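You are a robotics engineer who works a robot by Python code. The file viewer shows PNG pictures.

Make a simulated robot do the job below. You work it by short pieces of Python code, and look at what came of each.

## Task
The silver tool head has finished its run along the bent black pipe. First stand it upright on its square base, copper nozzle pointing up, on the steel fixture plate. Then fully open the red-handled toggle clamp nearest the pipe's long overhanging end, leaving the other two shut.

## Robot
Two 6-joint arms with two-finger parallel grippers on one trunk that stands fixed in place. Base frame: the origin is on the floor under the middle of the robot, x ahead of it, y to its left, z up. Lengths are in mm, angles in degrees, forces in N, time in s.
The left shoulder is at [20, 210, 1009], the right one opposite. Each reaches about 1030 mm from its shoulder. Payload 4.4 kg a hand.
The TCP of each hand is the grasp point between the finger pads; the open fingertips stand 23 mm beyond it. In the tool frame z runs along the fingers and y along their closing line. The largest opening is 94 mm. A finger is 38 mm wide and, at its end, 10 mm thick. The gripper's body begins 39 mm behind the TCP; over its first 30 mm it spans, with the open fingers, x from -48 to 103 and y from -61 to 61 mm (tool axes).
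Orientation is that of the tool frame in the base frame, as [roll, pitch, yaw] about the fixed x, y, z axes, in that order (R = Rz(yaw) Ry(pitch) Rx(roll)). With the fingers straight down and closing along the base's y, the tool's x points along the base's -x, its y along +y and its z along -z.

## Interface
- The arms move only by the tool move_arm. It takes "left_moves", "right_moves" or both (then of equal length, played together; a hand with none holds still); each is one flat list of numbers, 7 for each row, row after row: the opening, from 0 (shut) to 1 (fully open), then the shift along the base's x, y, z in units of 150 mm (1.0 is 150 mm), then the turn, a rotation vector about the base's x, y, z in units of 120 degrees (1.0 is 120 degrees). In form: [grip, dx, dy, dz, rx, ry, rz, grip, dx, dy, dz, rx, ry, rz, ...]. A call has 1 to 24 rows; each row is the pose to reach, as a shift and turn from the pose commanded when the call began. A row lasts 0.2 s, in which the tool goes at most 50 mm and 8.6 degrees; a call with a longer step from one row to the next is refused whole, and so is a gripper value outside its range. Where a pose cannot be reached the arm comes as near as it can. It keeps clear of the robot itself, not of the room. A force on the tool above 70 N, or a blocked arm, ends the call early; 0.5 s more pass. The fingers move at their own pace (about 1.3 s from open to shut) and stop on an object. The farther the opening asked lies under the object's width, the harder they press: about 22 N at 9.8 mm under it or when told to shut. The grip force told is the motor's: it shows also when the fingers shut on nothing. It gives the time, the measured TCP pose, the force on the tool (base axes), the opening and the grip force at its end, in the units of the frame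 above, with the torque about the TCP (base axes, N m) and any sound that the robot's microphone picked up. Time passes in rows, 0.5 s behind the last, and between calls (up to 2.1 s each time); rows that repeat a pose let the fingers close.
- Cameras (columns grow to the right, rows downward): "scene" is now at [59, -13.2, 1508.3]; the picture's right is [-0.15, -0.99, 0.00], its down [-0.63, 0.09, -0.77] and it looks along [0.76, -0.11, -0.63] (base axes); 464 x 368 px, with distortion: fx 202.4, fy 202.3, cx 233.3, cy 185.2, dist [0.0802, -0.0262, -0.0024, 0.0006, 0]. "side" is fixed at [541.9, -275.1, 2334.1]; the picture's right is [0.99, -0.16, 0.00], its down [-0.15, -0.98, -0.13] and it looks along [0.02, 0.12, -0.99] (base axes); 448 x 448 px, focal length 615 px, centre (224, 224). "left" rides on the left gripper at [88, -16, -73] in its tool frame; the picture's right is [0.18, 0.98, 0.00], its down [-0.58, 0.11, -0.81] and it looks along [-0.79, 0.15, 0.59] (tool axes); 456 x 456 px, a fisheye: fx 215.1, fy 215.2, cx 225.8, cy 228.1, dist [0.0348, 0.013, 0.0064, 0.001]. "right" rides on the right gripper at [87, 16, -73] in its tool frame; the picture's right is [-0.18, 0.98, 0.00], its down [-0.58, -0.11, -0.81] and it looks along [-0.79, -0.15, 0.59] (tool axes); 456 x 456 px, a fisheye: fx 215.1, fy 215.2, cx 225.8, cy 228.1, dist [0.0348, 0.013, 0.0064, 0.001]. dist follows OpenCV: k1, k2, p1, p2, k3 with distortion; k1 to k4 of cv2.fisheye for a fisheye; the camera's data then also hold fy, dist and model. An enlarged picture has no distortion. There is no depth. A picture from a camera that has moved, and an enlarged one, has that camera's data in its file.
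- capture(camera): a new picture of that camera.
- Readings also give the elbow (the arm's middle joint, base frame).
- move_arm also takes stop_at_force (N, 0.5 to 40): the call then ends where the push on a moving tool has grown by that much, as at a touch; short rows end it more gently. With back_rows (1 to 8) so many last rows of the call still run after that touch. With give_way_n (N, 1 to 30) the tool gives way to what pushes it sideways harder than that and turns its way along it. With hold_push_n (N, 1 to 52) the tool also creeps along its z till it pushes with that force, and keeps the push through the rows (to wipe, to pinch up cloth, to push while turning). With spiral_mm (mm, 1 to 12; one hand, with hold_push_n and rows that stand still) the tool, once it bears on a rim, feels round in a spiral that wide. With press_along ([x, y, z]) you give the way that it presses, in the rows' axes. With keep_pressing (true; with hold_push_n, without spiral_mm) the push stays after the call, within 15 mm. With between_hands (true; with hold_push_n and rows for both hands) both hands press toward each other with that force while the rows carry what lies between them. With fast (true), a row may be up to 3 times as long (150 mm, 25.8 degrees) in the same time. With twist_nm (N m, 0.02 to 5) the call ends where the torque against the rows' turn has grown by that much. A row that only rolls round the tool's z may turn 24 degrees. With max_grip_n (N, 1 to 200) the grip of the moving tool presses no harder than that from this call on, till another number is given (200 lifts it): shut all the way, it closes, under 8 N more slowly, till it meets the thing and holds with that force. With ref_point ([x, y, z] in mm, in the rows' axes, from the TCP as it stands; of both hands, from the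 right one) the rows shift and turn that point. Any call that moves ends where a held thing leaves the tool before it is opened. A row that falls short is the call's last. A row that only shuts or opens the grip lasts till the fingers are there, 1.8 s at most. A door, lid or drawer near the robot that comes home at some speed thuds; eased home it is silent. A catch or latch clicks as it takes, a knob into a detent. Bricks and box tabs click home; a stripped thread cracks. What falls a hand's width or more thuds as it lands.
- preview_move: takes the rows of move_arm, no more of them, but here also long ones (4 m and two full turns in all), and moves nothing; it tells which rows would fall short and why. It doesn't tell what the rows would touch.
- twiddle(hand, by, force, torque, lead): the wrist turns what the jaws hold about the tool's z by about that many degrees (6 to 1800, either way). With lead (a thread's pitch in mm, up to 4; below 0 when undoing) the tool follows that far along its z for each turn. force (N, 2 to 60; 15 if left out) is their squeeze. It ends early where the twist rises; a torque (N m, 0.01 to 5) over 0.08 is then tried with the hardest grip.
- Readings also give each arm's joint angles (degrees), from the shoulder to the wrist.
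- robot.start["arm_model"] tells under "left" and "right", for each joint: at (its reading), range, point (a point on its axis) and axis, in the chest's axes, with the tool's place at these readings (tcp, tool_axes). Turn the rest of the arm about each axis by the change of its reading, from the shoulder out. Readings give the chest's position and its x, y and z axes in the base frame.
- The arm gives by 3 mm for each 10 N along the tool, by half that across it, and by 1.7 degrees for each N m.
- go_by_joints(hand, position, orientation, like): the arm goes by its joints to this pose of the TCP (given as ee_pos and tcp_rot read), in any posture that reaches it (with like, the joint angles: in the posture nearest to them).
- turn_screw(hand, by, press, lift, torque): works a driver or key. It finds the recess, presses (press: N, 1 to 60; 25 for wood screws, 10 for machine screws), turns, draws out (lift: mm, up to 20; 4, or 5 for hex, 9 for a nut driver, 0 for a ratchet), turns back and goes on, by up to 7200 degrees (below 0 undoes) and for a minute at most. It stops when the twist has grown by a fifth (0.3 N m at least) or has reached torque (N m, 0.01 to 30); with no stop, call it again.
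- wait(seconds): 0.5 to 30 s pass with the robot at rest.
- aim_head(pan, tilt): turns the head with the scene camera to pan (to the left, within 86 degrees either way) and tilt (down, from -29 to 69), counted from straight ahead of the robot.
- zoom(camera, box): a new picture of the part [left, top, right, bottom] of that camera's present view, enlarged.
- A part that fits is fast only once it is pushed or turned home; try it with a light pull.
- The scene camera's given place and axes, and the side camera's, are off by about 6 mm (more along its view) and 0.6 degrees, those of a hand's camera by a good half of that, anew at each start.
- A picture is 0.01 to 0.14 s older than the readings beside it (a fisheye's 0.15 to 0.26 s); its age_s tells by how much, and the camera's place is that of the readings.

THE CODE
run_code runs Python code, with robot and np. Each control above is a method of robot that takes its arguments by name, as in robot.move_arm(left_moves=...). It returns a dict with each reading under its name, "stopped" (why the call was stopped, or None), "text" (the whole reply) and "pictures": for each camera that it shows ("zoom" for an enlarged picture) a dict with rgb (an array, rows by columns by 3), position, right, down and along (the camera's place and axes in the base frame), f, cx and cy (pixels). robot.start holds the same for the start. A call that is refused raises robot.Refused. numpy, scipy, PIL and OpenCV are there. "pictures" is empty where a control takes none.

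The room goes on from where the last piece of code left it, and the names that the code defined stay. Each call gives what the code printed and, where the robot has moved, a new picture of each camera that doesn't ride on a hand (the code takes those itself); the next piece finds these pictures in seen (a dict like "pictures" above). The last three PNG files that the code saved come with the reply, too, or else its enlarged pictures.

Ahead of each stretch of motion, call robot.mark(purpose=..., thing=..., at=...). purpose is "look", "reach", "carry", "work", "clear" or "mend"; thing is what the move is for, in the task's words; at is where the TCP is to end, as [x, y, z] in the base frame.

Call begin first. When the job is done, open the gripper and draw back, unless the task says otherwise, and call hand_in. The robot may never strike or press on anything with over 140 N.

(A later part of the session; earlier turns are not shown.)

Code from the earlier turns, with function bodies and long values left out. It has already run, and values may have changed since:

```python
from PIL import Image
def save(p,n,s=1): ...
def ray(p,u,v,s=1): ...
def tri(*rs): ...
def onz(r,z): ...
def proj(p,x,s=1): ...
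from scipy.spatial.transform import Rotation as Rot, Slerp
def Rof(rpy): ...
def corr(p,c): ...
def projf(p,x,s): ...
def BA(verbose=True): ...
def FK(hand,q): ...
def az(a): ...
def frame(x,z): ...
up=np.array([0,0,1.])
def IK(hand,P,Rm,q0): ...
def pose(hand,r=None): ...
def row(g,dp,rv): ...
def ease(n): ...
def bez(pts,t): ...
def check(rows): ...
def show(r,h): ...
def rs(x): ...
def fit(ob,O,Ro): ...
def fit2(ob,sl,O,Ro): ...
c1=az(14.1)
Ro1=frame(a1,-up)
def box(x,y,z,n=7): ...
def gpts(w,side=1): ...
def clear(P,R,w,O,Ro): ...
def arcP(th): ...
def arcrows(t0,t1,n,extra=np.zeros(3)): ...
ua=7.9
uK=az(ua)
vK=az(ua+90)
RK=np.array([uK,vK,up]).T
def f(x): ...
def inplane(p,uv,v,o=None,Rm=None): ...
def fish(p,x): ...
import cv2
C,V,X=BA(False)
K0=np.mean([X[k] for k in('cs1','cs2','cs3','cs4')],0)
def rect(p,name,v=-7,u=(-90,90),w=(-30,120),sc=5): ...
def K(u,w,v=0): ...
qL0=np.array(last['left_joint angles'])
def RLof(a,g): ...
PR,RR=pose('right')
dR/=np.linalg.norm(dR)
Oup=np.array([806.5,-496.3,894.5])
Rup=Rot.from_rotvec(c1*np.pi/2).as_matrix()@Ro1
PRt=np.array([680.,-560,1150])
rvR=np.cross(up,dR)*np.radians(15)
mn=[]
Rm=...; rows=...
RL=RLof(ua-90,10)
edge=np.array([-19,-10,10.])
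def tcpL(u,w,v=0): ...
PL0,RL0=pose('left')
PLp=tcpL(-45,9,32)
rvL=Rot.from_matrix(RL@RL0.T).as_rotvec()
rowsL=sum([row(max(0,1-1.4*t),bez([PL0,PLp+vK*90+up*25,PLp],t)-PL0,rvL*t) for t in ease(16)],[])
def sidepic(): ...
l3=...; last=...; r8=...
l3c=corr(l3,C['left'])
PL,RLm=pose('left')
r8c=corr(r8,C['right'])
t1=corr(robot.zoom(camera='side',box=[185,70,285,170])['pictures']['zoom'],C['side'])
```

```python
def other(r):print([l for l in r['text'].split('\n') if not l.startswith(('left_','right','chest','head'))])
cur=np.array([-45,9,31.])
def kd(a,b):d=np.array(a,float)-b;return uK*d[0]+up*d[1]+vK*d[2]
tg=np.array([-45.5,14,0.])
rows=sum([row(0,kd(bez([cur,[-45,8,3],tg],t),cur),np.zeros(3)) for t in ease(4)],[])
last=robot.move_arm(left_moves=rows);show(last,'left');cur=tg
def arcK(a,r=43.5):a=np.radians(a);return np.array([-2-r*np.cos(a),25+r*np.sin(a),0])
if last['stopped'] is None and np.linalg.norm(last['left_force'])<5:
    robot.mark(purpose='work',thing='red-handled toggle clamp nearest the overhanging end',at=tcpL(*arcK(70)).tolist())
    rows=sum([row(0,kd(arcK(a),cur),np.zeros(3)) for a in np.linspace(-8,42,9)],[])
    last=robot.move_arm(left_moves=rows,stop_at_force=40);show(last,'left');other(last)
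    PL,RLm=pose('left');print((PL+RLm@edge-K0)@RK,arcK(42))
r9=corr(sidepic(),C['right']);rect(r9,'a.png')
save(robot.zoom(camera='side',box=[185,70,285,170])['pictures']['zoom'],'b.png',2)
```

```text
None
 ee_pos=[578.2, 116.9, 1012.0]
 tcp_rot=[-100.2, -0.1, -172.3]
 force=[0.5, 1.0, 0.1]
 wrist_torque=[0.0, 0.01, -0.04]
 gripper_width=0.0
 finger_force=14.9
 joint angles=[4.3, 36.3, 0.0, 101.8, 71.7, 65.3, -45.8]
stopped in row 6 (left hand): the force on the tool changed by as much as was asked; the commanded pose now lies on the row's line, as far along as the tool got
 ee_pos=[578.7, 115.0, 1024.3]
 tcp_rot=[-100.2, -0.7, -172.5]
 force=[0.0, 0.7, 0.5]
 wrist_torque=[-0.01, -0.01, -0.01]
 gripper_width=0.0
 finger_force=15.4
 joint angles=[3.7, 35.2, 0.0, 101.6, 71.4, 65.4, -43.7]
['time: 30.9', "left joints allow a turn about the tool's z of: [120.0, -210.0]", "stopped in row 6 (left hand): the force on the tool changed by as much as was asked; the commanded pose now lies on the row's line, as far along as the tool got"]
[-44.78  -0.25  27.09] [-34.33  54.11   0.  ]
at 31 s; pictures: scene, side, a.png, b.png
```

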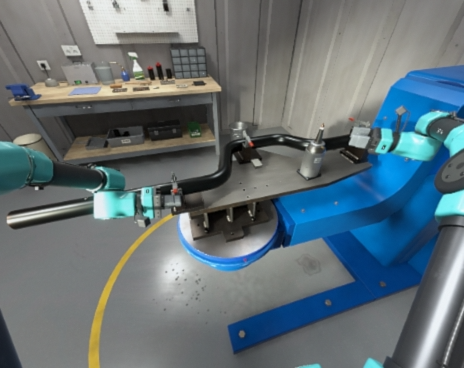

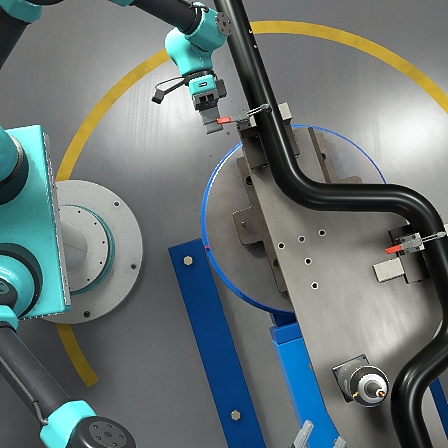

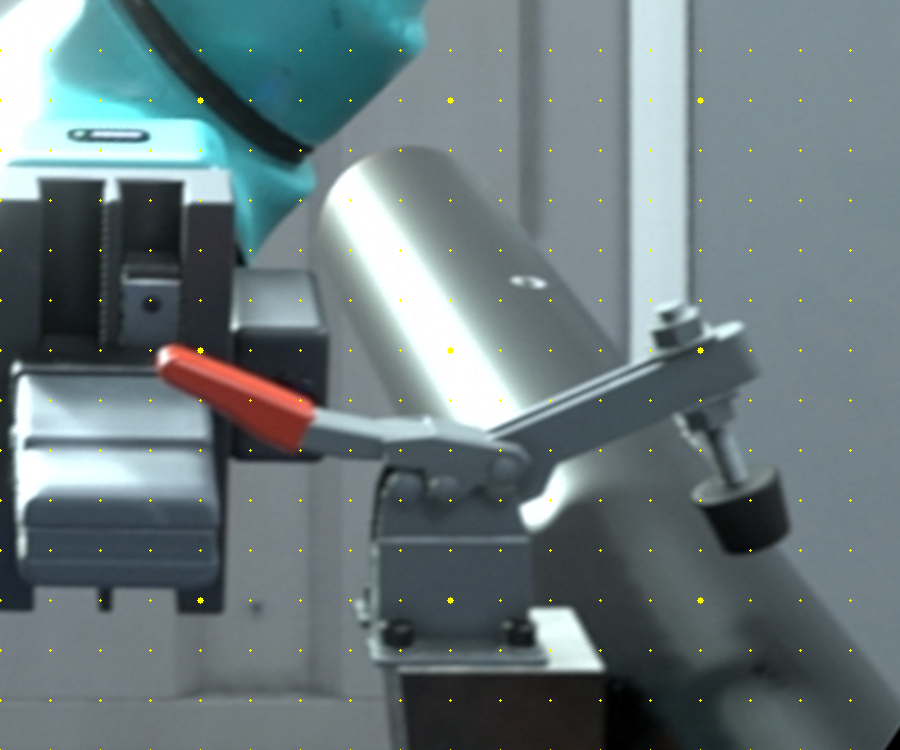

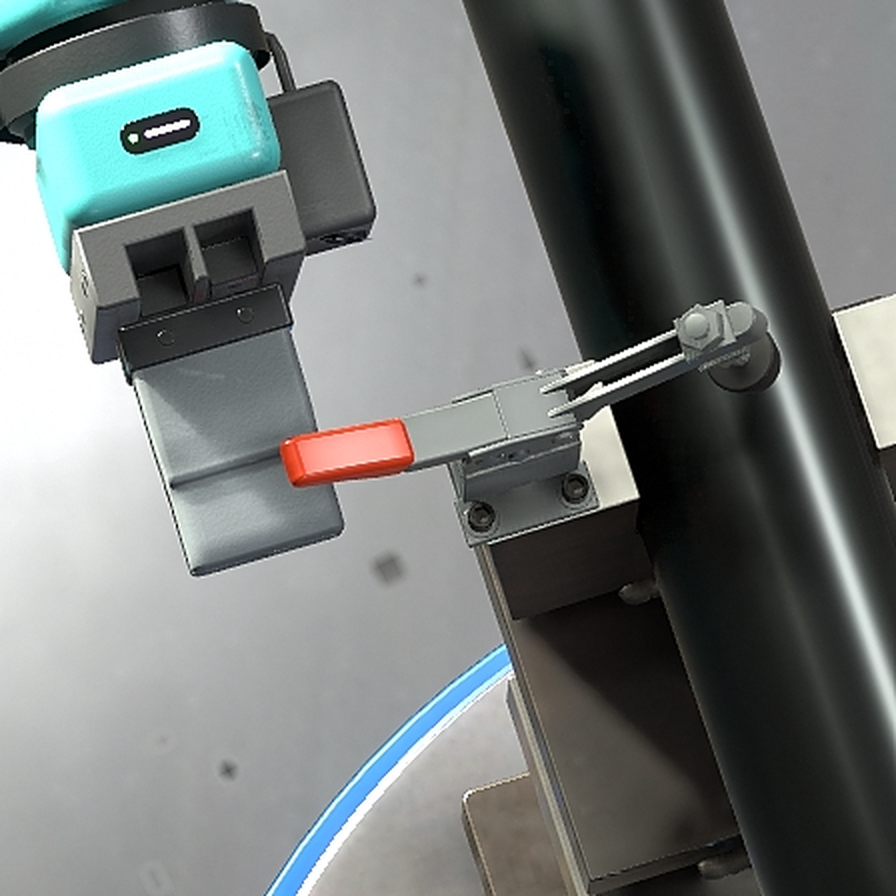

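```python
cur=np.array([-45.1,27,0])
rows=sum([row(0,kd(arcK(a,45),cur),np.zeros(3)) for a in np.linspace(9,87,14)],[])
last=robot.move_arm(left_moves=rows,stop_at_force=14);show(last,'left');other(last)
PL,RLm=pose('left');e=(PL+RLm@edge-K0)@RK;print(e,np.degrees(np.arctan2(e[2]-25,-2-e[0])))
r9=corr(sidepic(),C['right']);rect(r9,'a.png')
save(robot.zoom(camera='side',box=[185,70,285,170])['pictures']['zoom'],'b.png',2)
save(robot.zoom(camera='scene',box=[150,160,205,210])['pictures']['zoom'],'c.png',2)
```

```text
stopped in row 11 (left hand): the force on the tool changed by as much as was asked; the commanded pose now lies on the row's line, as far along as the tool got
 ee_pos=[595.3, 117.7, 1059.4]
 tcp_rot=[-100.2, 0.1, -172.5]
 force=[-4.5, -0.4, -2.3]
 wrist_torque=[0.0, -0.02, -0.08]
 gripper_width=0.0
 finger_force=15.6
 joint angles=[2.5, 33.3, 0.0, 97.9, 69.9, 66.5, -38.4]
['time: 33.7', "left joints allow a turn about the tool's z of: [130.0, -210.0]", "stopped in row 11 (left hand): the force on the tool changed by as much as was asked; the commanded pose now lies on the row's line, as far along as the tool got"]
[-28.08   0.15  62.45] 55.14723378489234
at 34 s; pictures: scene, side, a.png, b.png, c.png
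```

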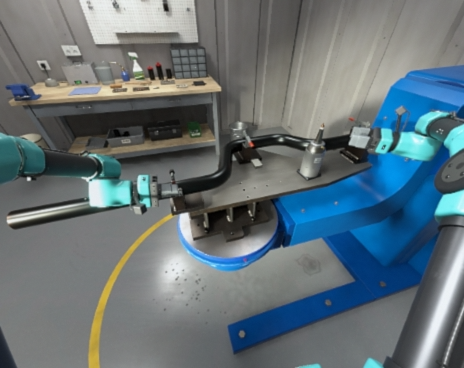

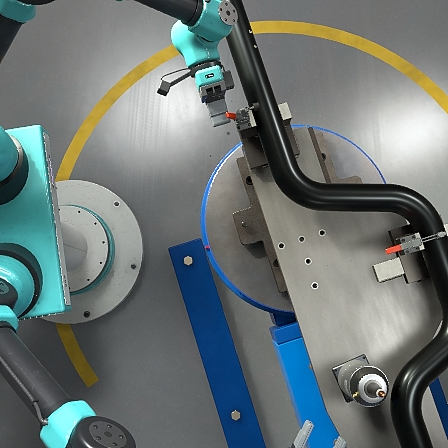

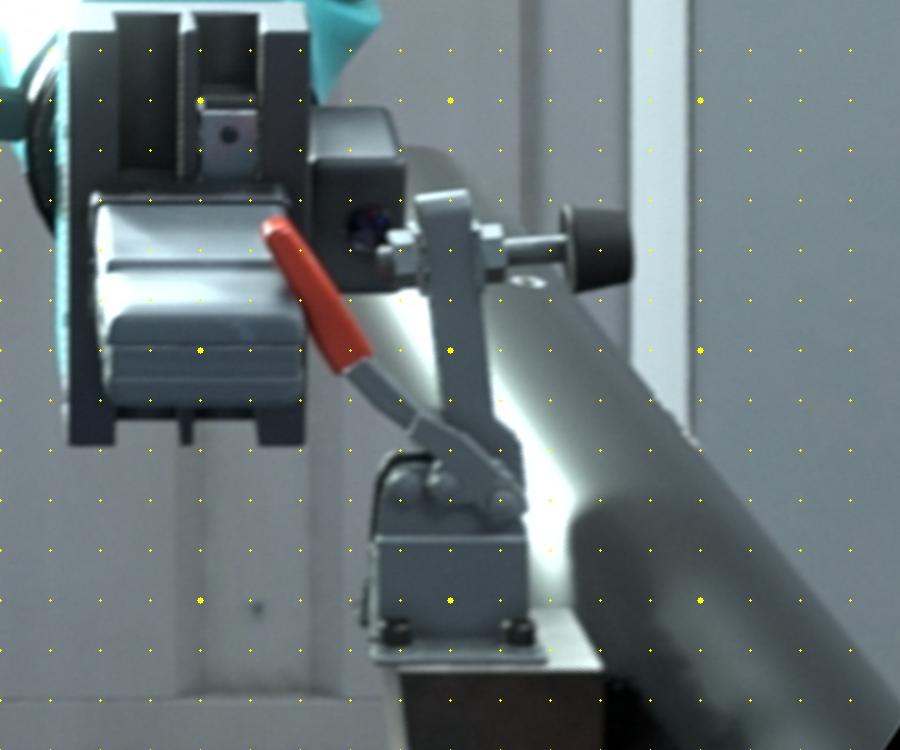

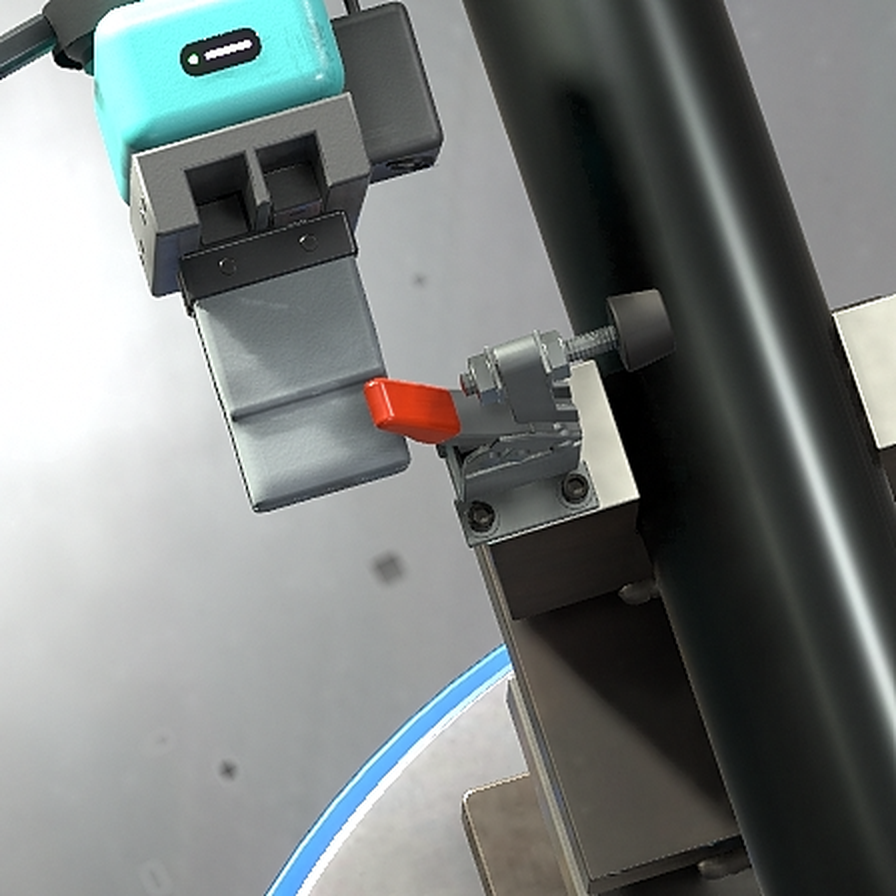

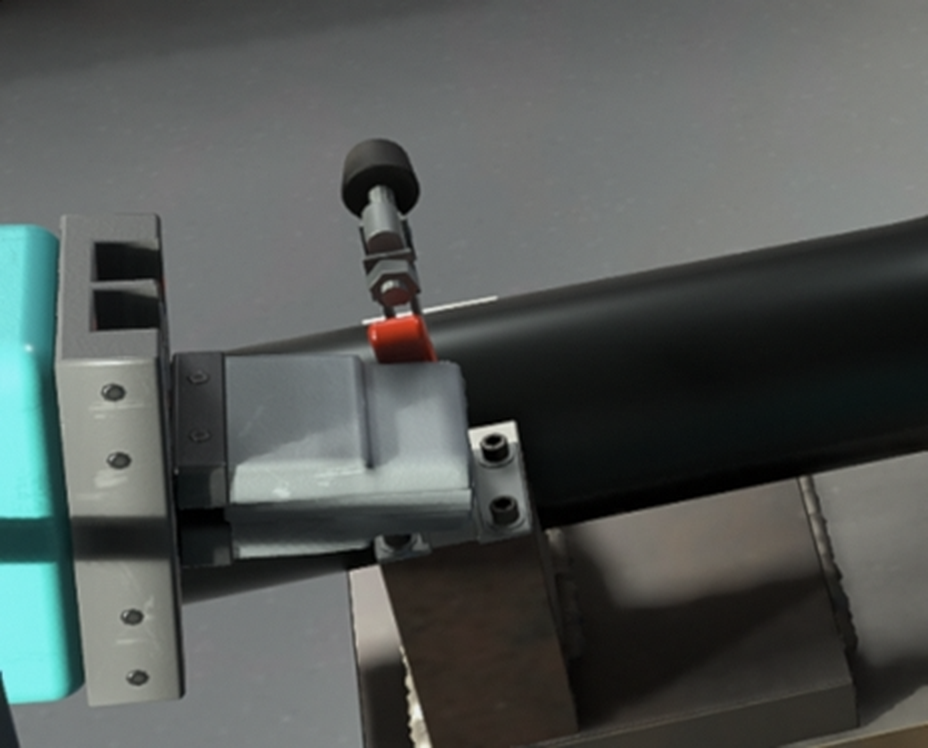

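```python
d1=kd([-30,-3,15],np.zeros(3));d2=kd([-85,60,95],np.zeros(3))
rows=sum([row(np.clip((t-.3)/.5,0,1),bez([np.zeros(3),d1*1.5,d2],t),np.zeros(3)) for t in ease(9)],[]);check(rows)
robot.mark(purpose='clear',thing='red-handled toggle clamp nearest the overhanging end',at=(PL+d2).tolist())
last=robot.move_arm(left_moves=rows);show(last,'left');other(last)
r10=corr(sidepic(),C['right']);rect(r10,'a.png')
save(robot.zoom(camera='scene',box=[160,90,390,250])['pictures']['zoom'],'b.png',2)
ims=[robot.zoom(camera='scene',box=b)['pictures']['zoom']['rgb'] for b in([228,122,268,154],[338,108,378,140],[275,115,355,179])]
cr=robot.capture(camera='right')['pictures']['right'];c=fish(cr,[985,-215,1040])
ims.append(cv2.resize(robot.zoom(camera='side',box=[320,210,448,420])['pictures']['zoom']['rgb'],(464,374)))
ims=[cv2.resize(np.asarray(i).astype('uint8'),(464,374)) for i in ims]
Image.fromarray(np.vstack([np.hstack(ims[:2]),np.hstack(ims[2:])])).save('c.png')
```

```text
rows 9 max step 26.5 0.0
None
 ee_pos=[498.2, 201.8, 1118.3]
 tcp_rot=[-100.0, 0.1, -172.1]
 force=[-0.7, -0.5, 0.7]
 wrist_torque=[-0.01, -0.01, 0.0]
 gripper_width=93.8
 finger_force=0.0
 joint angles=[9.4, 18.2, 0.0, 109.2, 65.4, 72.7, -36.9]
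['time: 35.8', "left joints allow a turn about the tool's z of: [130.0, -200.0]"]
at 36 s; pictures: scene, side, a.png, b.png, c.png
```

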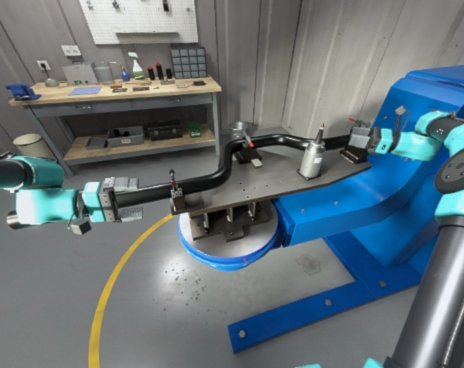

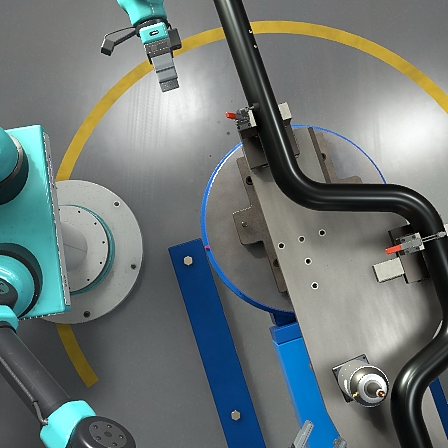

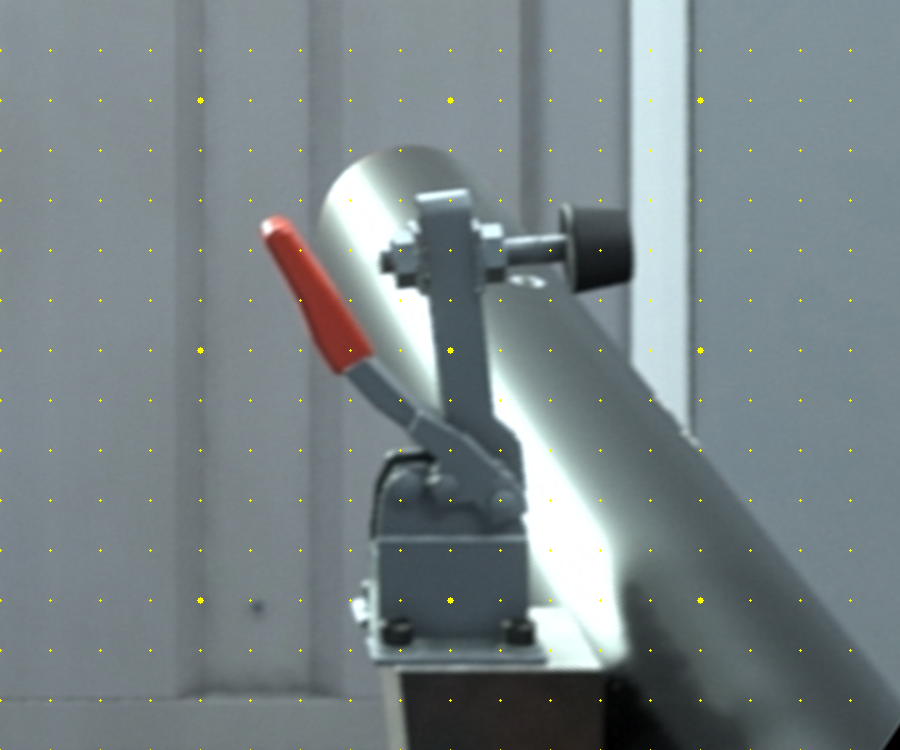

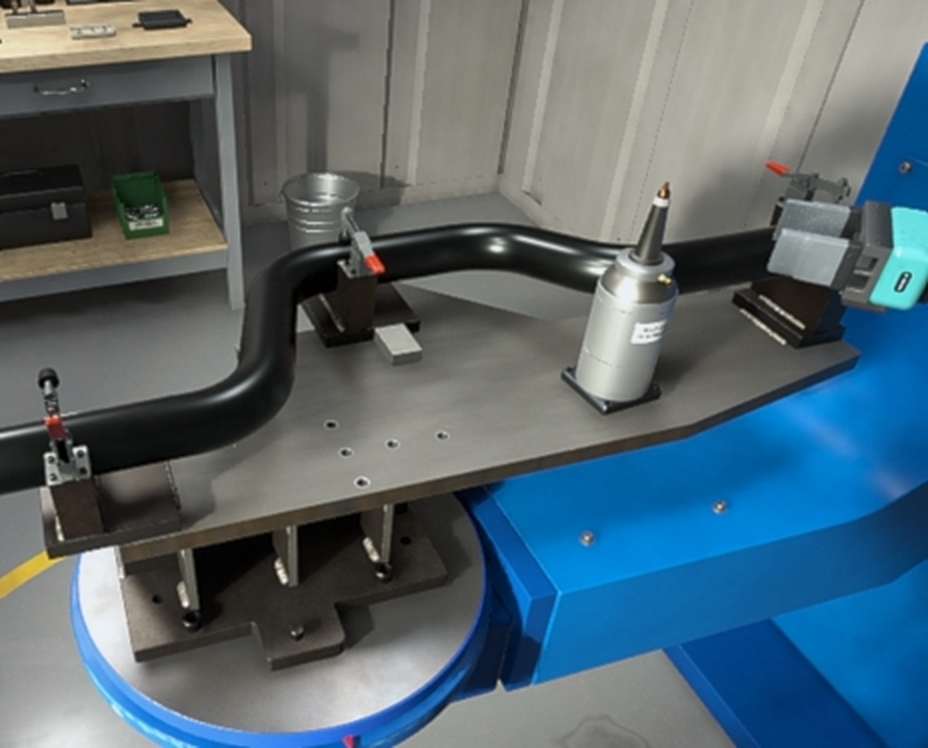

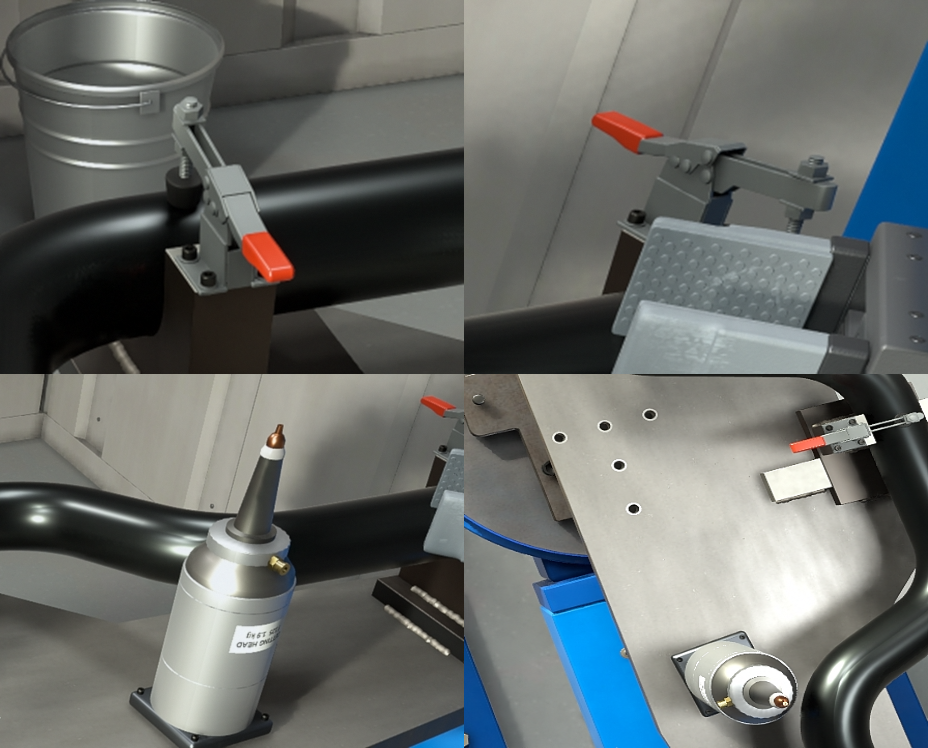

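Request:
hand_in()

```text
Handed in.
```

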